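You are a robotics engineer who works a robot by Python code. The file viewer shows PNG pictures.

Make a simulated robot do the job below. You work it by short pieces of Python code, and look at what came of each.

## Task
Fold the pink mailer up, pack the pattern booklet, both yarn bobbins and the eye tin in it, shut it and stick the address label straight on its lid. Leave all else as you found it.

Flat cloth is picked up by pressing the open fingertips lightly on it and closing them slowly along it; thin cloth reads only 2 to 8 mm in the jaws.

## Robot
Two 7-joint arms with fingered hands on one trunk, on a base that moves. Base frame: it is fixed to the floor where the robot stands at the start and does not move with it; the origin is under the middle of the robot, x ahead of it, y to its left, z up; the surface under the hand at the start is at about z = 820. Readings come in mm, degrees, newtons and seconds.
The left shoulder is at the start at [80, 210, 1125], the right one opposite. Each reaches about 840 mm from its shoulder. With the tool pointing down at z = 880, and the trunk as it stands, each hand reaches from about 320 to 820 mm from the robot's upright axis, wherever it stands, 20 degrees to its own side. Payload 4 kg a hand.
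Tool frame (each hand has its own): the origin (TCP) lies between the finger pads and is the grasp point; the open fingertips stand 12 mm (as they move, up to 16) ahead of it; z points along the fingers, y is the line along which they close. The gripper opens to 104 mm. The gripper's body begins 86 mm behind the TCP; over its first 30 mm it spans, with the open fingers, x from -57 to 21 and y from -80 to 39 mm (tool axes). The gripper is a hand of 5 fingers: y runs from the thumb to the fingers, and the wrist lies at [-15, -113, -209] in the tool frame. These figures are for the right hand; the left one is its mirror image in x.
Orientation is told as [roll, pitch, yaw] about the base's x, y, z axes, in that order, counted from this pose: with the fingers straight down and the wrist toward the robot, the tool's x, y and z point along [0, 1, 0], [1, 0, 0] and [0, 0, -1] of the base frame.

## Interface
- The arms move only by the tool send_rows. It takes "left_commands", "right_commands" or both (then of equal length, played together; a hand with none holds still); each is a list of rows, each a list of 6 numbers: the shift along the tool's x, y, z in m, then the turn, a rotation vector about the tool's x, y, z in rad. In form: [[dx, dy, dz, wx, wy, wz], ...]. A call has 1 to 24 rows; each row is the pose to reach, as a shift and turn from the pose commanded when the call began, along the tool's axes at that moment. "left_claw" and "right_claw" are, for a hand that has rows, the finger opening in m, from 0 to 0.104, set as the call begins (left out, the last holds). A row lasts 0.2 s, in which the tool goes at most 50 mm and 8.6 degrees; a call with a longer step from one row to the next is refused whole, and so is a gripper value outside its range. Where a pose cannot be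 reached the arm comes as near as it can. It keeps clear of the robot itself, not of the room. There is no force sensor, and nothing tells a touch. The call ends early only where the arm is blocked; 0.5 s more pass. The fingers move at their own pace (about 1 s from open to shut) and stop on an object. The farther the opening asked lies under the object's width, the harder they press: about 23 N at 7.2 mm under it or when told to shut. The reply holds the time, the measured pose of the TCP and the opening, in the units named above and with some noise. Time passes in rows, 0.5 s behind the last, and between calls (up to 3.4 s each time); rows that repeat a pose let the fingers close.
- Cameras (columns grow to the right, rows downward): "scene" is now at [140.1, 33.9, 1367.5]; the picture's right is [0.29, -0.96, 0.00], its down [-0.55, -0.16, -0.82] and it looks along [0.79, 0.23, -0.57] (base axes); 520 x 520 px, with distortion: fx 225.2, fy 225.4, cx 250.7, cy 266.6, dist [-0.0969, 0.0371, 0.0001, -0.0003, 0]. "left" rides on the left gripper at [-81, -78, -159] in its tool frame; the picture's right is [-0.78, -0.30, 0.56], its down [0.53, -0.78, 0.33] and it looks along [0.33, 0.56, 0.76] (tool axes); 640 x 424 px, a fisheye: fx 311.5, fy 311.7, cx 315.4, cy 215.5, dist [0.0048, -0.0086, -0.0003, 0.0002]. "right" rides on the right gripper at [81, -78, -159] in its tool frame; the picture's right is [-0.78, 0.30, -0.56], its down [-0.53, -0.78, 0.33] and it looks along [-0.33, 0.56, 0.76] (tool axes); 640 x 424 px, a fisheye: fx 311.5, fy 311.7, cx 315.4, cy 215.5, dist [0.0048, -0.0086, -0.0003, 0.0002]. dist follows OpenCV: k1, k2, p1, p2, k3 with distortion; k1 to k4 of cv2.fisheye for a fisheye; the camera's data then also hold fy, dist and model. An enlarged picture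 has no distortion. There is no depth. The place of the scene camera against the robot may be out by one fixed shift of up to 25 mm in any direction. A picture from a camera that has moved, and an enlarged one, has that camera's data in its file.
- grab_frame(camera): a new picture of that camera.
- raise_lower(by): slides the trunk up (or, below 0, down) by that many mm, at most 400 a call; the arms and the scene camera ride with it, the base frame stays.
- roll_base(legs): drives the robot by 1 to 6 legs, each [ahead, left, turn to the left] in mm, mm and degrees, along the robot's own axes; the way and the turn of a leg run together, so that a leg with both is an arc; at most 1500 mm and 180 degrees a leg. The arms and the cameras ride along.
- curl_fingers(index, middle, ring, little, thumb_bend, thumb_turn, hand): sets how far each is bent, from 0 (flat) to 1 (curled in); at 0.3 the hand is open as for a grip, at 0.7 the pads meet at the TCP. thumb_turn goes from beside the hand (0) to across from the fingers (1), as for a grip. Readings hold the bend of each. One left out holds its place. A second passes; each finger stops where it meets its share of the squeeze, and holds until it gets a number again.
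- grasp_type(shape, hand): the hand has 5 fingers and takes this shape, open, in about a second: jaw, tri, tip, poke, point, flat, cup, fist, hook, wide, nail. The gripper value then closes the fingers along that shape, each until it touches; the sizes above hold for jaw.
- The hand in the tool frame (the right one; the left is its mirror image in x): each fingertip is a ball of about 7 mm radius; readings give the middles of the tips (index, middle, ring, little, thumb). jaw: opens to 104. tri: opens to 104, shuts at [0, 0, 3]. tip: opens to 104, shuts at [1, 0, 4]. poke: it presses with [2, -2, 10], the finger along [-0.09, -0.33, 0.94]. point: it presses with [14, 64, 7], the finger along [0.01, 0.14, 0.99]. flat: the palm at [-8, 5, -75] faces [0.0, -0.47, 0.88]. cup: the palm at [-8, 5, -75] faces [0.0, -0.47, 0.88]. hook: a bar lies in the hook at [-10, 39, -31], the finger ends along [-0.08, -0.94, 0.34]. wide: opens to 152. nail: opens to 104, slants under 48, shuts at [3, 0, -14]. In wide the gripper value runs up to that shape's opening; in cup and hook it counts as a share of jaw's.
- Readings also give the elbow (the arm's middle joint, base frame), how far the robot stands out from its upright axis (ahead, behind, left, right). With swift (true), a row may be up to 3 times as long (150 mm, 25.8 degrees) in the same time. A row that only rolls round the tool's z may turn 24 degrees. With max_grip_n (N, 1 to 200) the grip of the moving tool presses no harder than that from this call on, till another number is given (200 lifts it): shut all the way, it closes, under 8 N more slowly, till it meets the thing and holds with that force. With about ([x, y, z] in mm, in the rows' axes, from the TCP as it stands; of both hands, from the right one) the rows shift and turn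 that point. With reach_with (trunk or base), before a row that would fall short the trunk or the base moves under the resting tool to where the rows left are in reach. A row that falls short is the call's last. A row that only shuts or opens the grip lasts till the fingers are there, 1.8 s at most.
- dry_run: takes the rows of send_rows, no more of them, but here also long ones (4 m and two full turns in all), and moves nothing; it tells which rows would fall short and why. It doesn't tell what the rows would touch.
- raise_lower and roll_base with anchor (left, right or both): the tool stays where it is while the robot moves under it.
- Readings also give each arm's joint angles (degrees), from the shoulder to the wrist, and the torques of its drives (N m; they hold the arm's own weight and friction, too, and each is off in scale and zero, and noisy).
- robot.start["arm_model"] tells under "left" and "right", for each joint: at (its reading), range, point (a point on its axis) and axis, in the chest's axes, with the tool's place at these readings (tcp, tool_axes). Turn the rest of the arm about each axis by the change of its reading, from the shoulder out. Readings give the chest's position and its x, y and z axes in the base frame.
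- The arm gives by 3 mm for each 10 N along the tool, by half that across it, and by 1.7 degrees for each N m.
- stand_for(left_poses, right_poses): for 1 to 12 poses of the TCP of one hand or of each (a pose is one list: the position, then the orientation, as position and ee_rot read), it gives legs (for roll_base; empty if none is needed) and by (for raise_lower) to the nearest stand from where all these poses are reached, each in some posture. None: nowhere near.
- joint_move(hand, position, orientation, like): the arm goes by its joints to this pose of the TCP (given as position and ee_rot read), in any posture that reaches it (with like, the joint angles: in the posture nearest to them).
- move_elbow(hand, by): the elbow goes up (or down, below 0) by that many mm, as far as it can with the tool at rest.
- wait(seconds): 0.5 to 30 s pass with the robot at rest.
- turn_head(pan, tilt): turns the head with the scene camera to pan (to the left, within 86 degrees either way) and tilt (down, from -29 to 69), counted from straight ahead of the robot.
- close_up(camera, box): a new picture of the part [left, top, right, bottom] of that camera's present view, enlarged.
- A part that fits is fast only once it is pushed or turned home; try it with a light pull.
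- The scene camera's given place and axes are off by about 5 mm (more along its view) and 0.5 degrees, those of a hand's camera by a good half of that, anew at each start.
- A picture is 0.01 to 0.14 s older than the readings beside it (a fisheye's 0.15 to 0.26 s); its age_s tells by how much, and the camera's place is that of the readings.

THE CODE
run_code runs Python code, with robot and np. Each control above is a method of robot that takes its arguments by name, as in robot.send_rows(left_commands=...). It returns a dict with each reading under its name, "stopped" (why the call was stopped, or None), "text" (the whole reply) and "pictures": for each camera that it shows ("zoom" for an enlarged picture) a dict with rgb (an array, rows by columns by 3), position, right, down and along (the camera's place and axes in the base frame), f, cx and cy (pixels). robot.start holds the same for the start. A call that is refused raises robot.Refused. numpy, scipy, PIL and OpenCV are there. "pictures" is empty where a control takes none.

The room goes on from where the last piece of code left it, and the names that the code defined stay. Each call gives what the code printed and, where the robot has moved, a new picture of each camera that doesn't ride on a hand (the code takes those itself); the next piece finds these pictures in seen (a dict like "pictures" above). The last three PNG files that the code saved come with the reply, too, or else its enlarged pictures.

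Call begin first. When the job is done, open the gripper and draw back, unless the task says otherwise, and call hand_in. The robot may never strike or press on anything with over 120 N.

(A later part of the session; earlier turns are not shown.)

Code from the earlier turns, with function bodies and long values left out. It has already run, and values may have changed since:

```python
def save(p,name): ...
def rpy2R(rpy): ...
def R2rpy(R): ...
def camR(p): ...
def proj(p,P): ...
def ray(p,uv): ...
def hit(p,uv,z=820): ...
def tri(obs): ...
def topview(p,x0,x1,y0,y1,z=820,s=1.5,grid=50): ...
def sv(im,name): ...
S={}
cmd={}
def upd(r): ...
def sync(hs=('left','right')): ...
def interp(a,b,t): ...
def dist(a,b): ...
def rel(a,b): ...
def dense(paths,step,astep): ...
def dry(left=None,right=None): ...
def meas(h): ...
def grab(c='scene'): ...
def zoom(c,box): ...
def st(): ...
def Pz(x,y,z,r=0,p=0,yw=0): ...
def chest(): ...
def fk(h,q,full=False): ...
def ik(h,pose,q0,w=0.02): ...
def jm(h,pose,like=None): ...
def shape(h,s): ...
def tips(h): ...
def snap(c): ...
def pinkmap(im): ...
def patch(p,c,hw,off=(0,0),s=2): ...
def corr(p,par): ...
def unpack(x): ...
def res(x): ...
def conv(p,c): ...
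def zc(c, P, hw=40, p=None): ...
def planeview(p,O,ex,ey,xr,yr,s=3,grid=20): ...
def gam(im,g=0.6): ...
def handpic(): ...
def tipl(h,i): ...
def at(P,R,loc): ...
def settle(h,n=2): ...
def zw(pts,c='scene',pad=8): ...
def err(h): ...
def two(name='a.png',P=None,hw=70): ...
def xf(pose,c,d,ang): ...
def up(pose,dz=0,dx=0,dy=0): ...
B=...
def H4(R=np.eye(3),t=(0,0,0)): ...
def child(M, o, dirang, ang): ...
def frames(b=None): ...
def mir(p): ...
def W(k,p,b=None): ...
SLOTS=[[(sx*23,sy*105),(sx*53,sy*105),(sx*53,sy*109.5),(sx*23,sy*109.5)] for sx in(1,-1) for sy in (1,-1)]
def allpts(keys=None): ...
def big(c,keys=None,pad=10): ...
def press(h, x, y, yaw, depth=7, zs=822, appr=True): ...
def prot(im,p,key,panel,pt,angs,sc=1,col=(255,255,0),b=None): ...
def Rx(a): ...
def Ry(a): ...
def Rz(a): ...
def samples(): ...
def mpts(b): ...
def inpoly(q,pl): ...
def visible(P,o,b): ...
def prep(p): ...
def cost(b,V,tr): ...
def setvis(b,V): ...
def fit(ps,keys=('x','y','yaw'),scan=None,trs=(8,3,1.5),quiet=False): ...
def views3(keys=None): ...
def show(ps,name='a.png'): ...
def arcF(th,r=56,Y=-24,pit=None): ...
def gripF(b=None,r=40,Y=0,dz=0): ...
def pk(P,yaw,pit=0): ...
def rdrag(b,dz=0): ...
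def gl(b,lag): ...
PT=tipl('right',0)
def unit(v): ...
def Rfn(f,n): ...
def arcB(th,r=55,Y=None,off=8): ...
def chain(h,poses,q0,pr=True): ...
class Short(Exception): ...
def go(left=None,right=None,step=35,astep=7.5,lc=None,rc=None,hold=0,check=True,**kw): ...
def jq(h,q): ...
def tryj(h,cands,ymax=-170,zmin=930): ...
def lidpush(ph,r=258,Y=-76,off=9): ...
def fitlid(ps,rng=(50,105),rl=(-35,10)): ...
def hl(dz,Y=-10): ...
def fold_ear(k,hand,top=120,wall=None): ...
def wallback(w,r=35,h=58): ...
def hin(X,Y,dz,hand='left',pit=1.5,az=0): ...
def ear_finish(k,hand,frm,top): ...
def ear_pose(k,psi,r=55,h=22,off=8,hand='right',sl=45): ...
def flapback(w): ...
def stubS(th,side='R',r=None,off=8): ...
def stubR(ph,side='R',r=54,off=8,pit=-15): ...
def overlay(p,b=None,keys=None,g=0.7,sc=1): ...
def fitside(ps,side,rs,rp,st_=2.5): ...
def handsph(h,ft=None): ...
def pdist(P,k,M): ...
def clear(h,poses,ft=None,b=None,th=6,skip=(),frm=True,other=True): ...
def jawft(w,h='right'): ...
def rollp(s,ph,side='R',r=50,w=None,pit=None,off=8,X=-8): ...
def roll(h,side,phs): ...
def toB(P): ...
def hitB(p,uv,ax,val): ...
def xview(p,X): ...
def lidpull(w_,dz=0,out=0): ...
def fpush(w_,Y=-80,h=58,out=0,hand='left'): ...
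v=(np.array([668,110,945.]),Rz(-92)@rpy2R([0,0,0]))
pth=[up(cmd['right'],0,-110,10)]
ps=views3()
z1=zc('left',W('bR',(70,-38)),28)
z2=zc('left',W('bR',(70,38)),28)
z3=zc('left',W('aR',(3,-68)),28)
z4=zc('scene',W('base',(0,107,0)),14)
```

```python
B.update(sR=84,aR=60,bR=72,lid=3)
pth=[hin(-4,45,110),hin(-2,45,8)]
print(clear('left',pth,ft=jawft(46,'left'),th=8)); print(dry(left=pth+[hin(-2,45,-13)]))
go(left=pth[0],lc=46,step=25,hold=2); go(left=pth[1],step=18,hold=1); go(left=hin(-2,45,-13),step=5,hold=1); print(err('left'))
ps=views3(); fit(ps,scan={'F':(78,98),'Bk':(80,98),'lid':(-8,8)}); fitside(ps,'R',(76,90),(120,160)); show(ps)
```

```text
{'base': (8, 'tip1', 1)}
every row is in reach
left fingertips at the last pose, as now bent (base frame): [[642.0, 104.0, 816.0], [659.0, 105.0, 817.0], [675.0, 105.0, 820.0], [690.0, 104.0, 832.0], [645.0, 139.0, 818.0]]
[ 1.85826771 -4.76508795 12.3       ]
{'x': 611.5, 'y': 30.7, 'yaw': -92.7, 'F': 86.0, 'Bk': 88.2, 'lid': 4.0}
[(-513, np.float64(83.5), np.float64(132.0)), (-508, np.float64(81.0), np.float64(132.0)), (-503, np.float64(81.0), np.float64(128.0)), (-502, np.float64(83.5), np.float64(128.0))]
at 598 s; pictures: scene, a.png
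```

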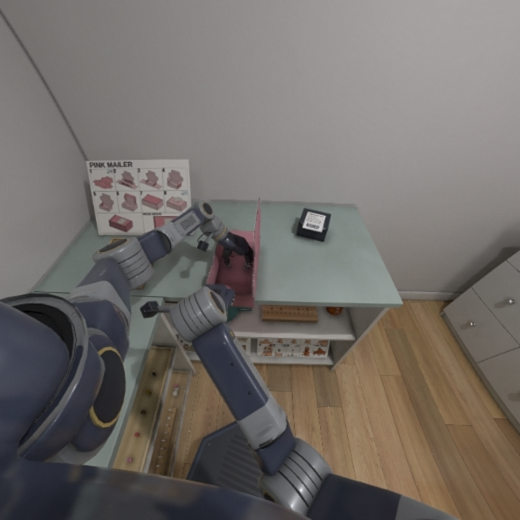

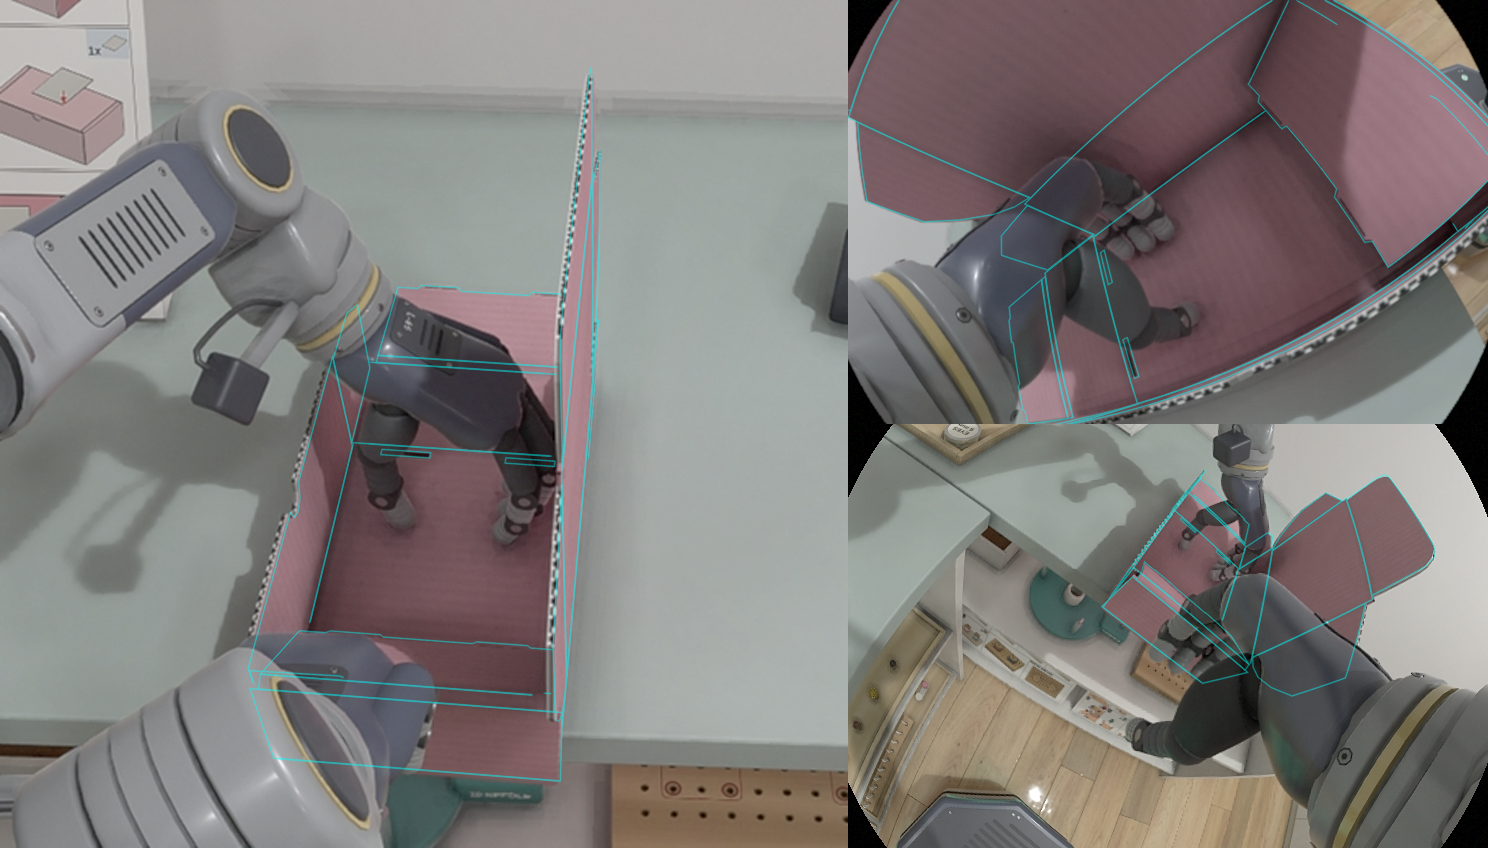

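```python
def pinchS(z,Yc,side='R',X=-8,pit=0):
    sg=1 if side=='R' else -1
    return (W('base',(X,Yc*sg,z+3.5)),Rz(B['yaw']+sg*90)@rpy2R([0,pit,0]))
pth=[pinchS(110,-99),pinchS(32,-99)]
print(clear('right',pth,ft=jawft(56),th=8))
go(right=pth[0],rc=56,step=25,hold=1); go(right=pth[1],step=15,hold=1)
for z,Yc,w in ((28,-100,32),(20,-106,18)):
    go(right=pinchS(z,Yc),rc=w,step=3,hold=2,check=False,max_grip_n=20); print(w,S['right_grip_width'],np.round(err('right'),1),np.round(toB(tips('right')[[0,1,4]]),1).tolist())
za=zc('left',W('base',(-38,-103,3)),30)
go(right=pinchS(16,-109),rc=0,step=3,hold=4,check=False,max_grip_n=25); print(S['right_grip_width'],np.round(err('right'),1),np.round(toB(tips('right')[[0,1,4]]),1).tolist())
zb=zc('left',W('base',(-38,-103,3)),30); zt=zc('right',W('aR',(3,-68),{**B,'sR':90,'aR':90}),40); zt2=zc('left',W('aR',(3,-68),{**B,'sR':90,'aR':90}),40)
sv(np.hstack([gam(z['rgb'],.45) for z in (za,zb)]),'a.png'); sv(np.hstack([gam(z['rgb'],.5) for z in (zt,zt2)]),'b.png')
```

```text
{'sR': (3, 'thb', 1), 'aR': (3, 'thb', 1), 'bR': (-7, 'tip1', 1)}
32 35.8 [-0.2  0.8  0.5] [[-14.5, -77.0, 29.0], [2.7, -74.7, 28.3], [-7.8, -123.3, 30.1]]
18 18.8 [-1.3  1.7  3.6] [[-15.1, -93.9, 24.2], [1.3, -92.4, 23.8], [-9.5, -121.2, 25.1]]
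14.0 [-2.5 -0.1  2.1] [[-12.4, -102.4, 19.6], [3.6, -101.4, 21.0], [-7.9, -122.0, 20.6]]
at 608 s; pictures: scene, a.png, b.png
```

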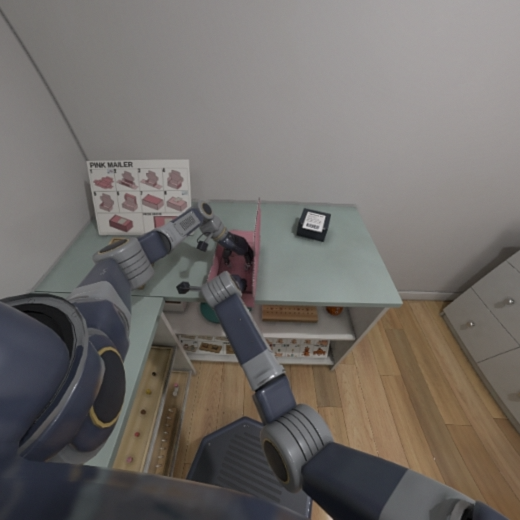

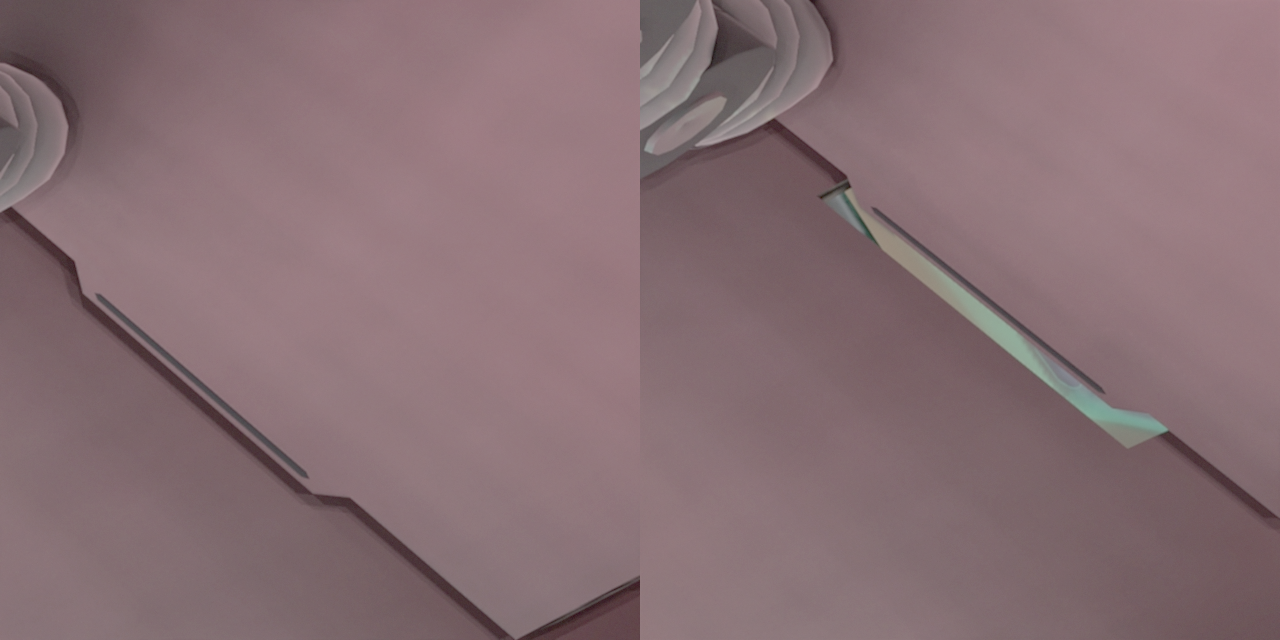

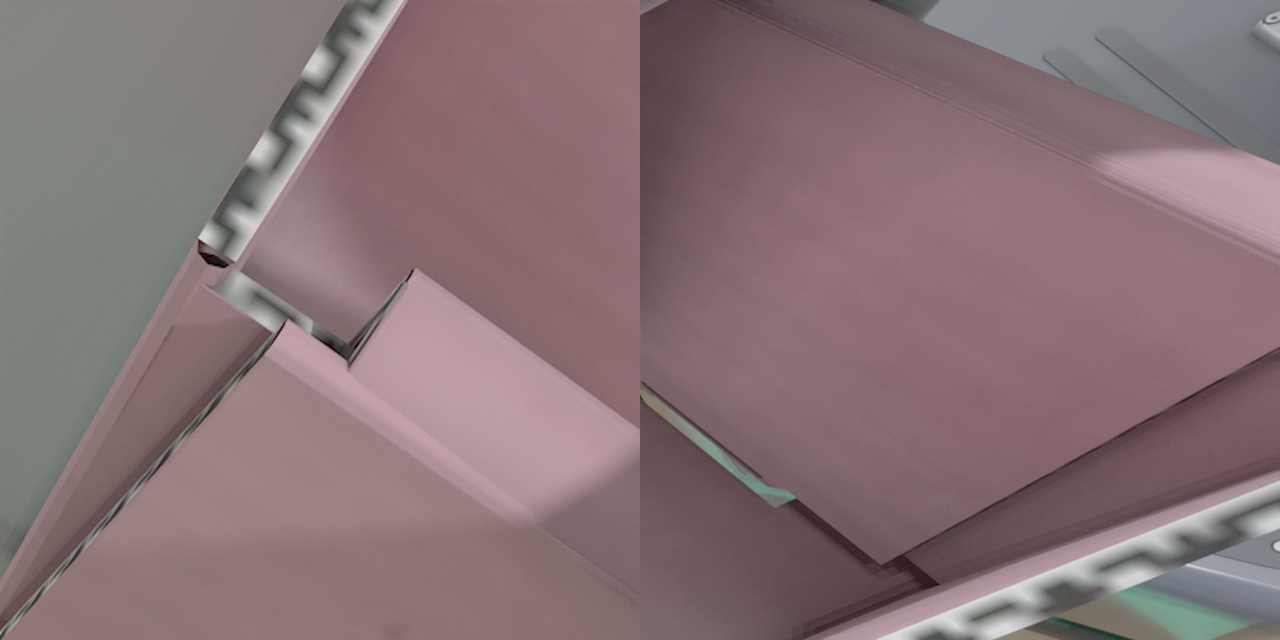

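```python
ims=[]
for n,w in ((8,0),(3,0),(200,14),(200,20)):
    go(right=pinchS(18,-110),rc=w,step=3,hold=3,check=False,max_grip_n=n); print(n,w,S['right_grip_width'],np.round(err('right'),1),np.round(toB(tips('right')[[0,1,4]]),1).tolist())
    ims.append(gam(zc('left',W('base',(-38,-103,3)),30)['rgb'],.45))
sv(np.vstack([np.hstack(ims[:2]),np.hstack(ims[2:])]),'a.png')
```

```text
8 0 15.8 [ 0.4 -0.9  1.3] [[-13.2, -98.5, 21.7], [4.5, -96.9, 19.9], [-7.1, -121.4, 21.1]]
3 0 15.2 [ 1.3 -0.5  0.7] [[-13.3, -94.3, 18.6], [3.7, -93.7, 19.3], [-7.8, -122.8, 18.9]]
200 14 12.4 [ 1.5 -0.8  0.4] [[-13.1, -94.1, 18.3], [3.3, -94.7, 18.8], [-7.1, -123.5, 19.3]]
200 20 21.1 [1.1 0.1 1.2] [[-14.7, -92.0, 18.4], [2.9, -91.3, 19.3], [-8.9, -126.9, 19.7]]
at 613 s; pictures: scene, a.png
```

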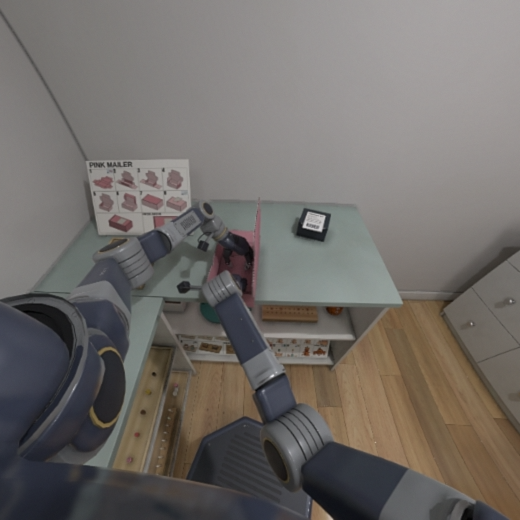

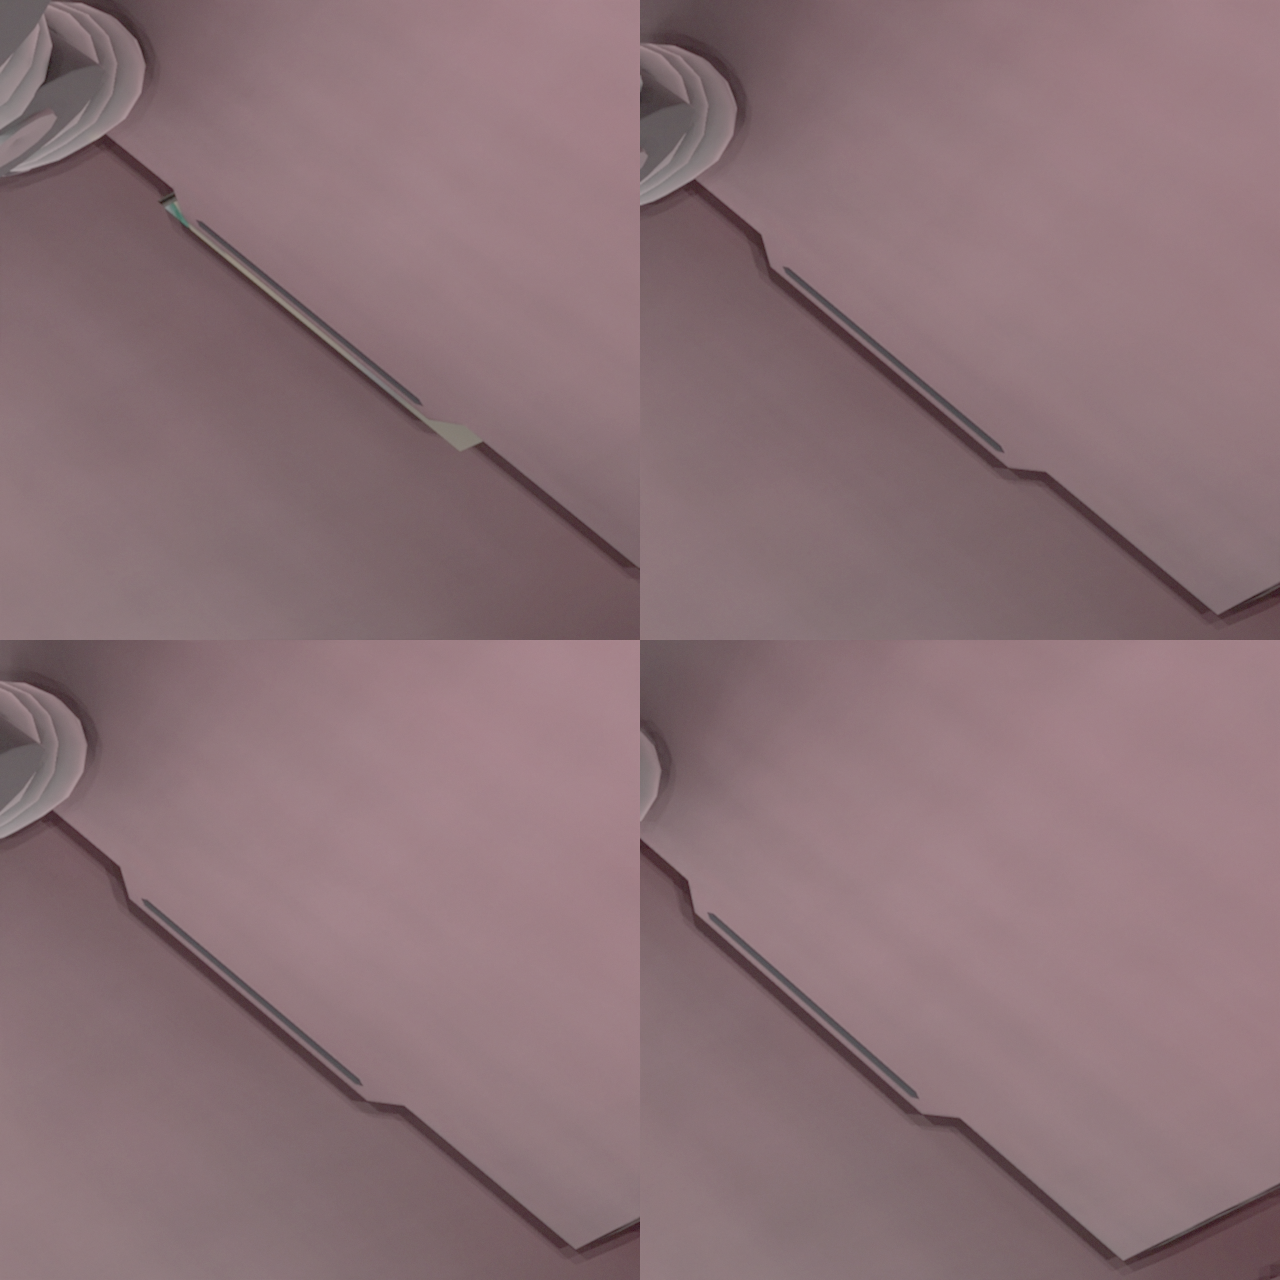

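```python
go(right=pinchS(18,-110),rc=0,step=3,hold=4,check=False,max_grip_n=15)
go(left=up(meas('left'),-2),step=8); go(left=up(cmd['left'],100),step=18)
go(left=up(cmd['left'],10,-20,130),step=25)
go(right=up(cmd['right'],1,40),step=8,hold=1); B['x']+=40; B.update(sR=90,aR=88,bR=90)
ps=views3(); fit(ps,scan={'F':(78,98),'Bk':(80,98)})
v=up(fpush(86,out=45),8,30); print(clear('left',[up(v,80),v],ft=jawft(20,'left'),th=15))
go(left=[up(v,80),v],lc=20,step=25,hold=2); st()
def endview(c,X,side='R',hw=22):
    sg=1 if side=='R' else -1; M=frames()['base']
    z=zc(c,W('base',(X,-108*sg,72)),hw); print(np.round(toB(z['position'])))
    return np.hstack([gam(planeview(z,W('base',(X,0,0)),M[:3,1]*sg,-M[:3,2],(-125,-93),(-90,-58),s=20,grid=5),.55),gam(z['rgb'],.55)[:640]])
sv(endview('left',-68),'a.png'); sv(gam(zc('left',W('base',(-70,-100,40)),60)['rgb'],.55),'b.png')
```

```text
{'x': 653.4, 'y': 20.1, 'yaw': -98.7, 'F': 86.9, 'Bk': 87.8}
{}
Traceback (most recent call last):
  File "code96", line 8, in <module>
    go(left=[up(v,80),v],lc=20,step=25,hold=2); st()
    ~~^^^^^^^^^^^^^^^^^^^^^^^^^^^^^^^^^^^^^^^^
  File "code51", line 17, in go
    if 'fall short' in t: raise Short(t[:500])
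                          ^^^^^^^^^^^^^^^^^^^^
Short: left hand would fall short: row 6, 7, 8, 9, 10, 11, 12 (row 6: joint 4 at its end (1 is at the shoulder); short by 6.0 mm and 8.0 degrees; the last pose is in reach with the trunk moved by -200.0 mm; with reach_with the robot looks for a place from which the rows are in reach)
left fingertips at the last pose, as now bent (base frame): [[595.0, 233.0, 890.0], [612.0, 233.0, 890.0], [628.0, 235.0, 894.0], [643.0, 240.0, 904.0], [602.0, 282.0, 853.0]]
at 621 s; pictures: scene, 884_zoom.png
```

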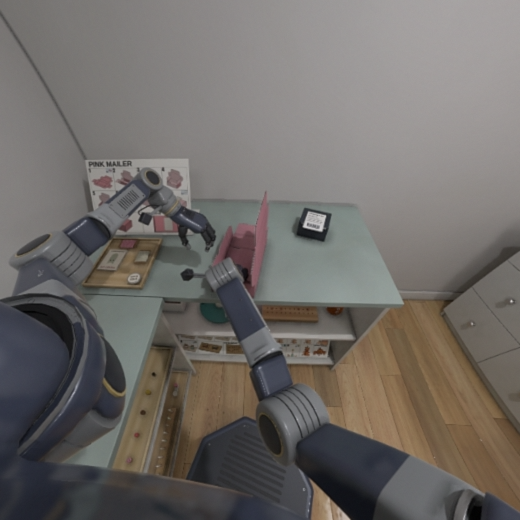

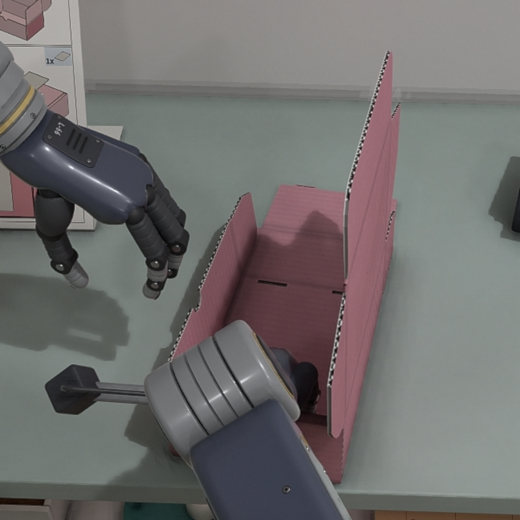

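```python
go(left=Pz(620,200,960,0,-15,-75),lc=20)
p=cmd['right']; go(right=(p[0]+[0,0,1],Rz(16)@p[1]),astep=2,hold=2); go(right=up(cmd['right'],-1.5),hold=1)
B.update(yaw=-86); c_=meas('right')[0]; d_=Rz(B['yaw'])@[8,110,0]; B.update(x=c_[0]+d_[0],y=c_[1]+d_[1])
ps=views3(); fit(ps,scan={'F':(78,98),'Bk':(80,98)},trs=(15,6,3,1.5)); show(ps,'c.png')
v=(W('base',(-140,-60,58)),Rz(-80)@rpy2R([0,-40,0])); print(clear('left',[v],ft=jawft(20,'left'),th=15))
go(left=[v],step=25,hold=2); st()
def endview(c,X,side='R',hw=22):
    sg=1 if side=='R' else -1; M=frames()['base']
    z=zc(c,W('base',(X,-108*sg,72)),hw); print(np.round(toB(z['position'])))
    return np.hstack([gam(planeview(z,W('base',(X,0,0)),M[:3,1]*sg,-M[:3,2],(-125,-93),(-90,-58),s=20,grid=5),.55),gam(z['rgb'],.55)[:640]])
sv(endview('left',-68),'a.png'); sv(gam(zc('left',W('base',(-70,-100,40)),60)['rgb'],.55),'b.png')
```

```text
{'x': 655.3, 'y': 49.9, 'yaw': -84.2, 'F': 86.4, 'Bk': 88.4}
{}
left [582.7 181.9 877.7] [  0.  -39.9 -79.8] w 18.0 jaw err [ 1.2 -1.2 -1.3] 0.2 q [69, 53, -67, 36, 126, -92, -109] elb [ 275.  336. 1046.]
right [543.3  43.2 844.9] [-0.1 -0.3 13.2] w 10.1 jaw err [ 1.2 -0.7  1.9] 0.3 q [-60, 47, 24, 50, -25, -57, 13] elb [ 156. -117. 1016.]
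[-298. -151.  129.]
at 627 s; pictures: scene, c.png, a.png, b.png
```

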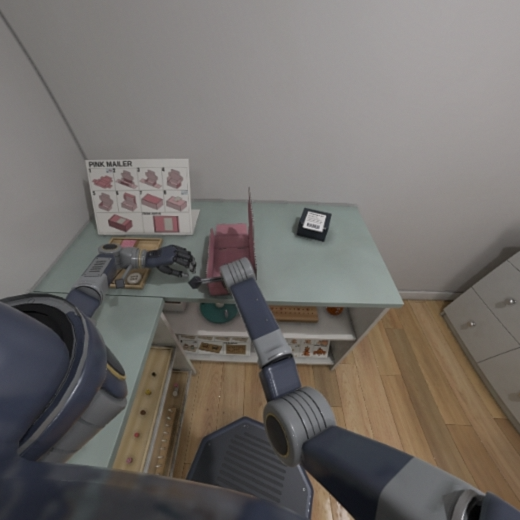

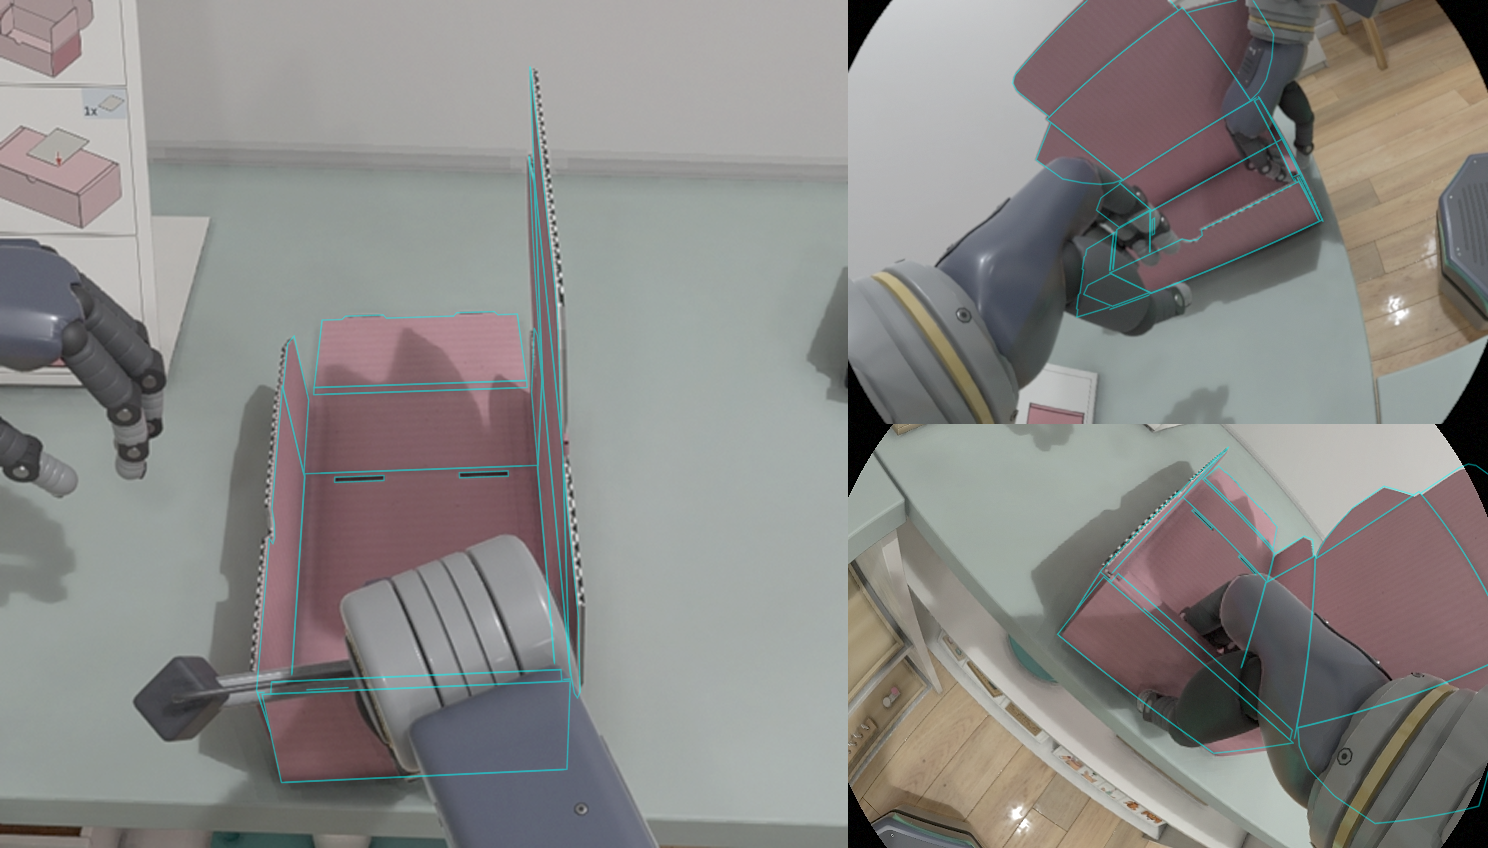

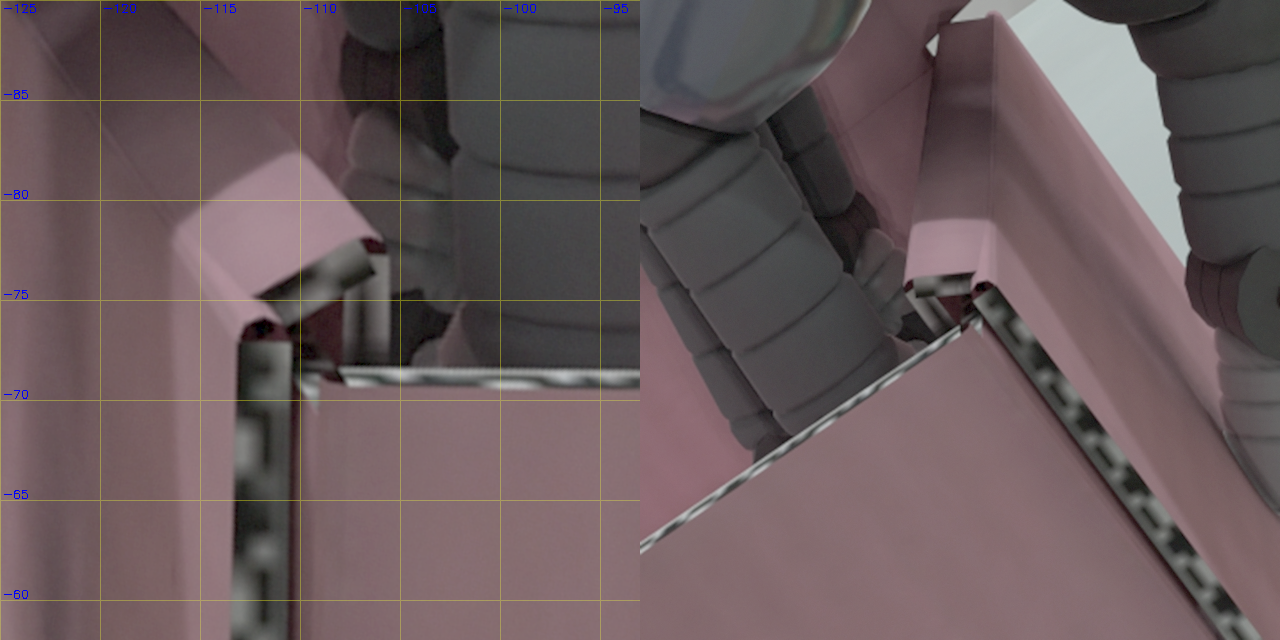

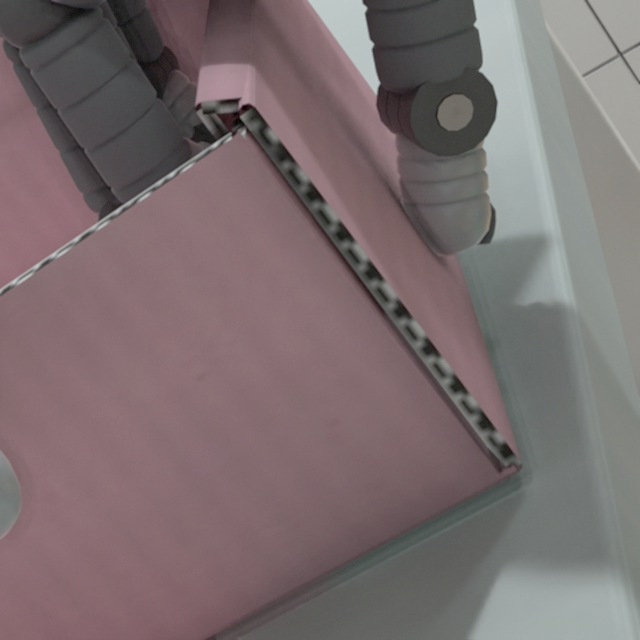

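```python
go(left=up(cmd['left'],90,0,20),step=25); shape('left','point'); PTL=tipl('left',0); print(PTL)
def toppress(dz,X=-54,side='R',hand='left',sl=72,az=0):
    sg=1 if side=='R' else -1; s_=np.radians(sl)
    f=Rz(B['yaw']+az)@np.array([np.cos(s_),0,-np.sin(s_)])
    return at(W('base',(X,-107.5*sg,85.5+dz)),Rfn(f,Rz(B['yaw']+az)@[1,0,0]),PTL if hand=='left' else PT)
pth=[up(toppress(35),0,0,50),toppress(20),toppress(4)]
print(clear('left',pth,th=14)); print(dry(left=pth+[toppress(-15)]))
go(left=pth,step=20,hold=2); st(); print(np.round(toB(tips('left')[0]),1))
sv(np.hstack([gam(zc(c,W('base',(-60,-107,75)),45)['rgb'],.55) for c in ('left','right')]),'a.png')
```

```text
[-14.6  64.1  -1.4]
{'otherhand': (7, 'f0', 2), 'eFR': (10, 'tip0', 2), 'sR': (9, 'tip0', 2), 'aR': (8, 'tip0', 2), 'bR': (8, 'tip0', 2)}
every row is in reach
left fingertips at the last pose, as now bent (base frame): [[526.0, 166.0, 890.0], [533.0, 233.0, 954.0], [548.0, 238.0, 957.0], [561.0, 241.0, 961.0], [515.0, 192.0, 919.0]]
left [549.6 156.6 918.2] [  0.    8.5 -84. ] w 95.8 point err [-1.4 -0.8 -0.7] 0.4 q [72, 72, -88, 80, 97, -75, -62] elb [ 287.  381. 1139.]
right [543.2  43.1 844.9] [-0.1 -0.2 13.2] w 10.0 jaw err [ 1.1 -0.8  1.9] 0.2 q [-60, 47, 24, 50, -25, -57, 13] elb [ 159. -114. 1016.]
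[ -54.9 -108.4   87.6]
at 633 s; pictures: scene, a.png
```

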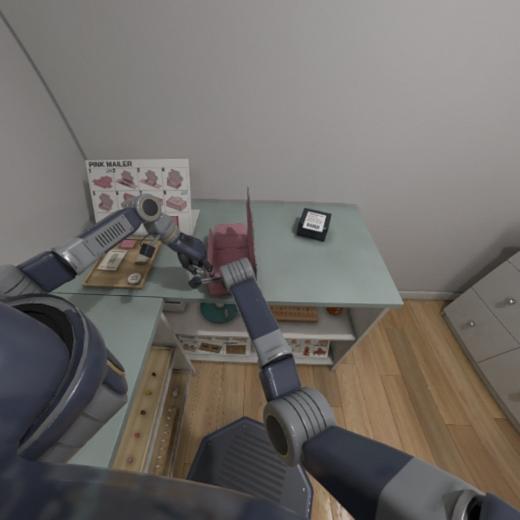

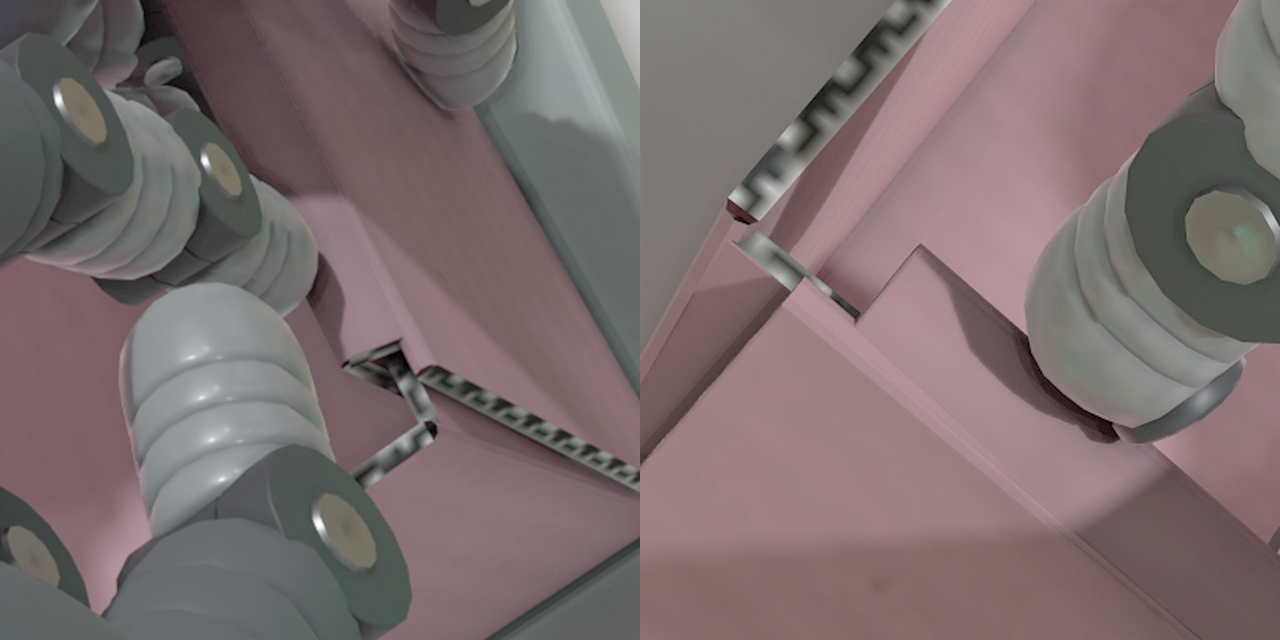

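```python
print(B)
st()
```

```text
{'x': 655.3463296065797, 'y': 49.85980646566121, 'z': 821, 'yaw': -84.2076408285666, 'roll': 0, 'pitch': 0.0, 'F': 86.40284362958674, 'Bk': 88.39852100509835, 'eFL': 0.0, 'eFR': 90.2917410619217, 'eBL': 0.0, 'eBR': 90.34796551354027, 'sL': 0.0, 'sR': 90, 'aL': 0.0, 'aR': 88, 'bL': 0.0, 'bR': 90, 'lid': 4.019764940383888, 'dL': 0.0, 'dR': -0.8959037594042963, 'tuck': 0}
left [549.6 156.6 918.2] [  0.    8.5 -84. ] w 95.8 point err [-1.4 -0.8 -0.7] 0.4 q [72, 72, -88, 80, 97, -75, -62] elb [ 287.  381. 1139.]
right [543.2  43.1 844.9] [-0.1 -0.2 13.2] w 10.0 jaw err [ 1.1 -0.8  1.9] 0.2 q [-60, 47, 24, 50, -25, -57, 13] elb [ 159. -114. 1016.]
at 633 s; pictures: none, as the robot has not moved
```

```python
views3()
```

```text
at 633 s; pictures: 917_zoom.png
```

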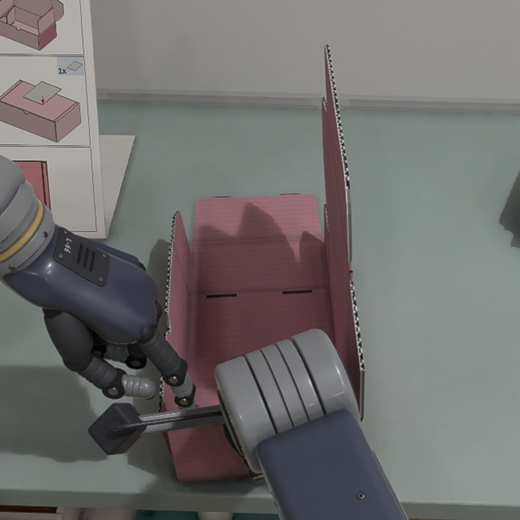

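```python
print(SLOTS)
sv(endview('left',-69,'R'),'a.png')
two('b.png')
```

```text
[[(23, 105), (53, 105), (53, 109.5), (23, 109.5)], [(23, -105), (53, -105), (53, -109.5), (23, -109.5)], [(-23, 105), (-53, 105), (-53, 109.5), (-23, 109.5)], [(-23, -105), (-53, -105), (-53, -109.5), (-23, -109.5)]]
[-172. -176.  268.]
at 633 s; pictures: a.png, b.png
```

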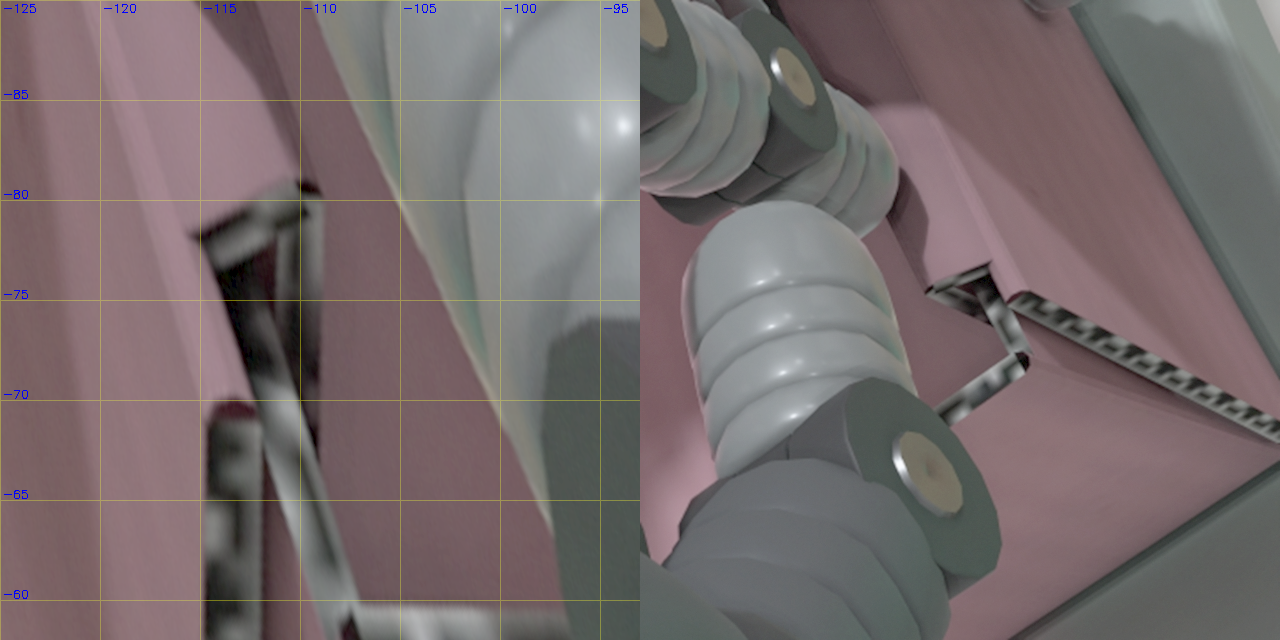

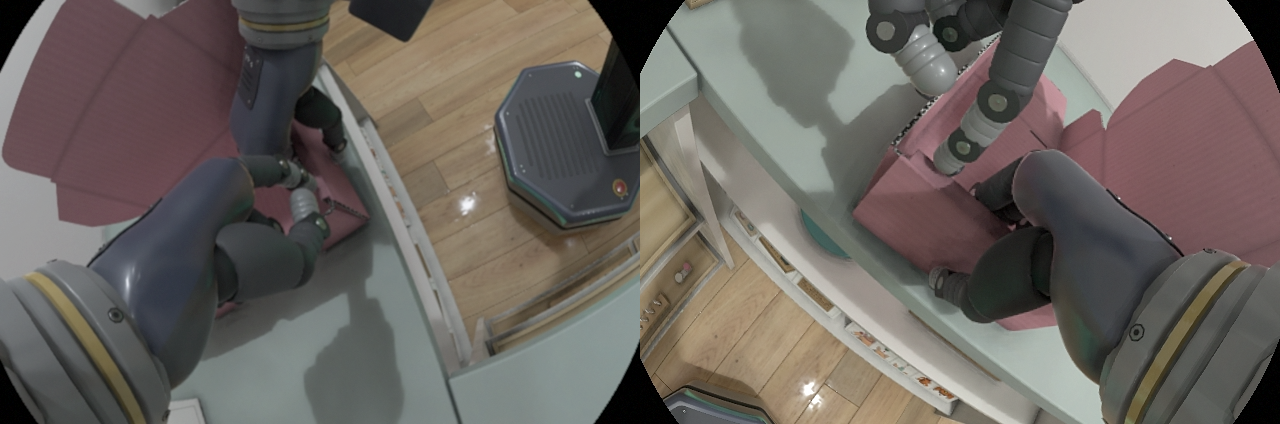

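```python
ims=[]
for dz in (-3,-9):
    go(left=toppress(dz),step=3,hold=1)
    print(dz,np.round(err('left'),1),np.round(err('right'),1),S['right_grip_width'],np.round(toB(tips('left')[0]),1))
    ims.append(endview('left',-69,'R'))
sv(np.vstack(ims),'a.png')
two('b.png',W('base',(-50,-108,70)),45)
```

```text
-3 [-1.3 -1.8  1.3] [-0.1 -0.1 -0.8] 9.6 [ -53.2 -109.2   84. ]
[-174. -173.  264.]
-9 [ 0.9 -2.4  5.7] [-0.3 -0.1 -0.6] 8.8 [ -52.7 -105.9   84. ]
[-177. -174.  261.]
at 635 s; pictures: scene, a.png, b.png
```

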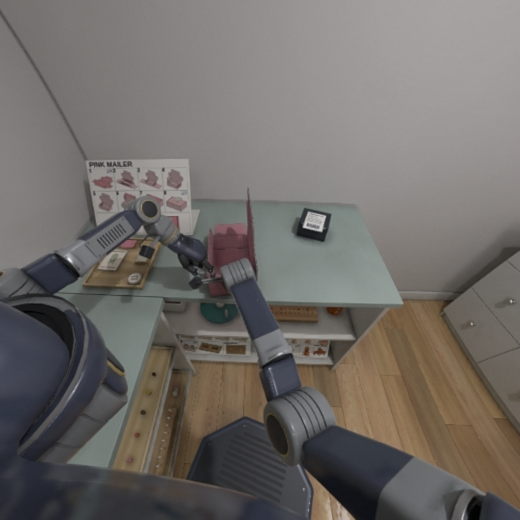

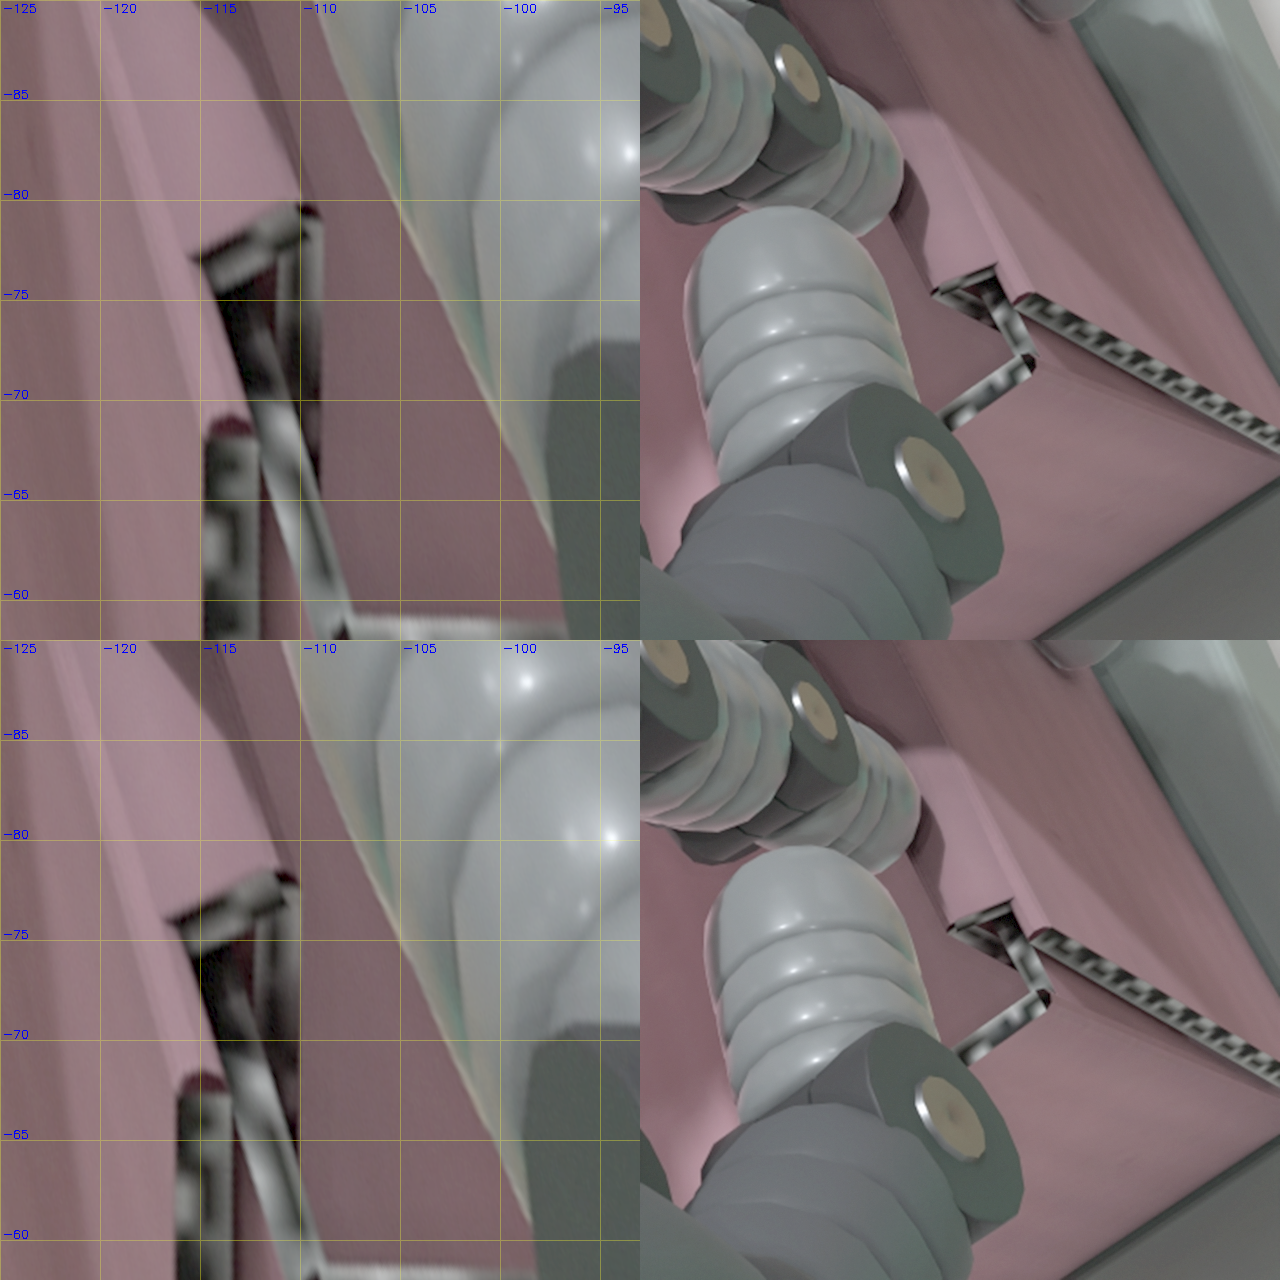

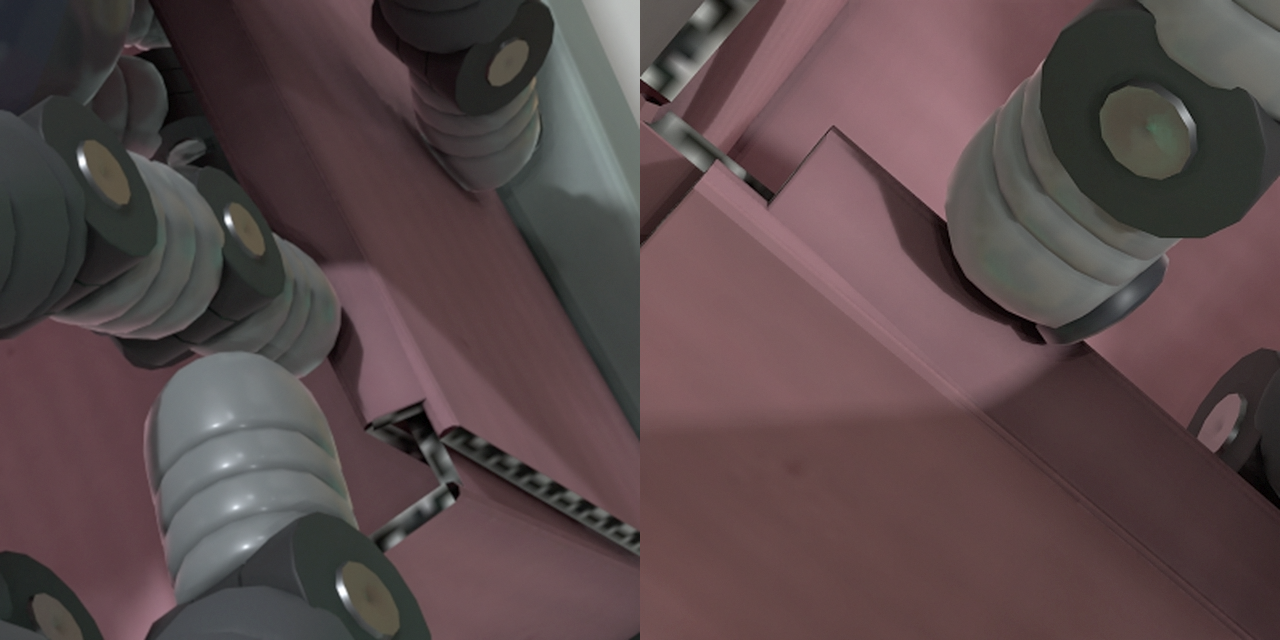

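```python
def tp2(dz,dY,X=-54): 
    p=toppress(dz,X); v=frames()['base'][:3,1]*dY
    return up(p,0,v[0],v[1])
go(left=[tp2(2,0),tp2(2,-3)],step=5)
go(rc=0,max_grip_n=7,hold=1)
print(S['right_grip_width'])
ims=[]
for dz in (-8,-16):
    go(left=tp2(dz,-3),step=3,hold=1)
    print(dz,np.round(err('left'),1),np.round(err('right'),1),S['right_grip_width'],np.round(toB(tips('left')[0]),1))
    ims.append(endview('left',-69,'R'))
sv(np.vstack(ims),'a.png')
two('b.png',W('base',(-50,-108,70)),45)
```

```text
8.5
-8 [ 0.4 -1.4  4.9] [-0.5 -0.1  1. ] 5.9 [ -55.2 -109.5   82.8]
[-176. -177.  264.]
-16 [ 1.  -0.8  9.7] [-0.8  0.3  1. ] 5.0 [ -55.3 -109.7   81.2]
[-179. -175.  258.]
at 640 s; pictures: scene, a.png, b.png
```

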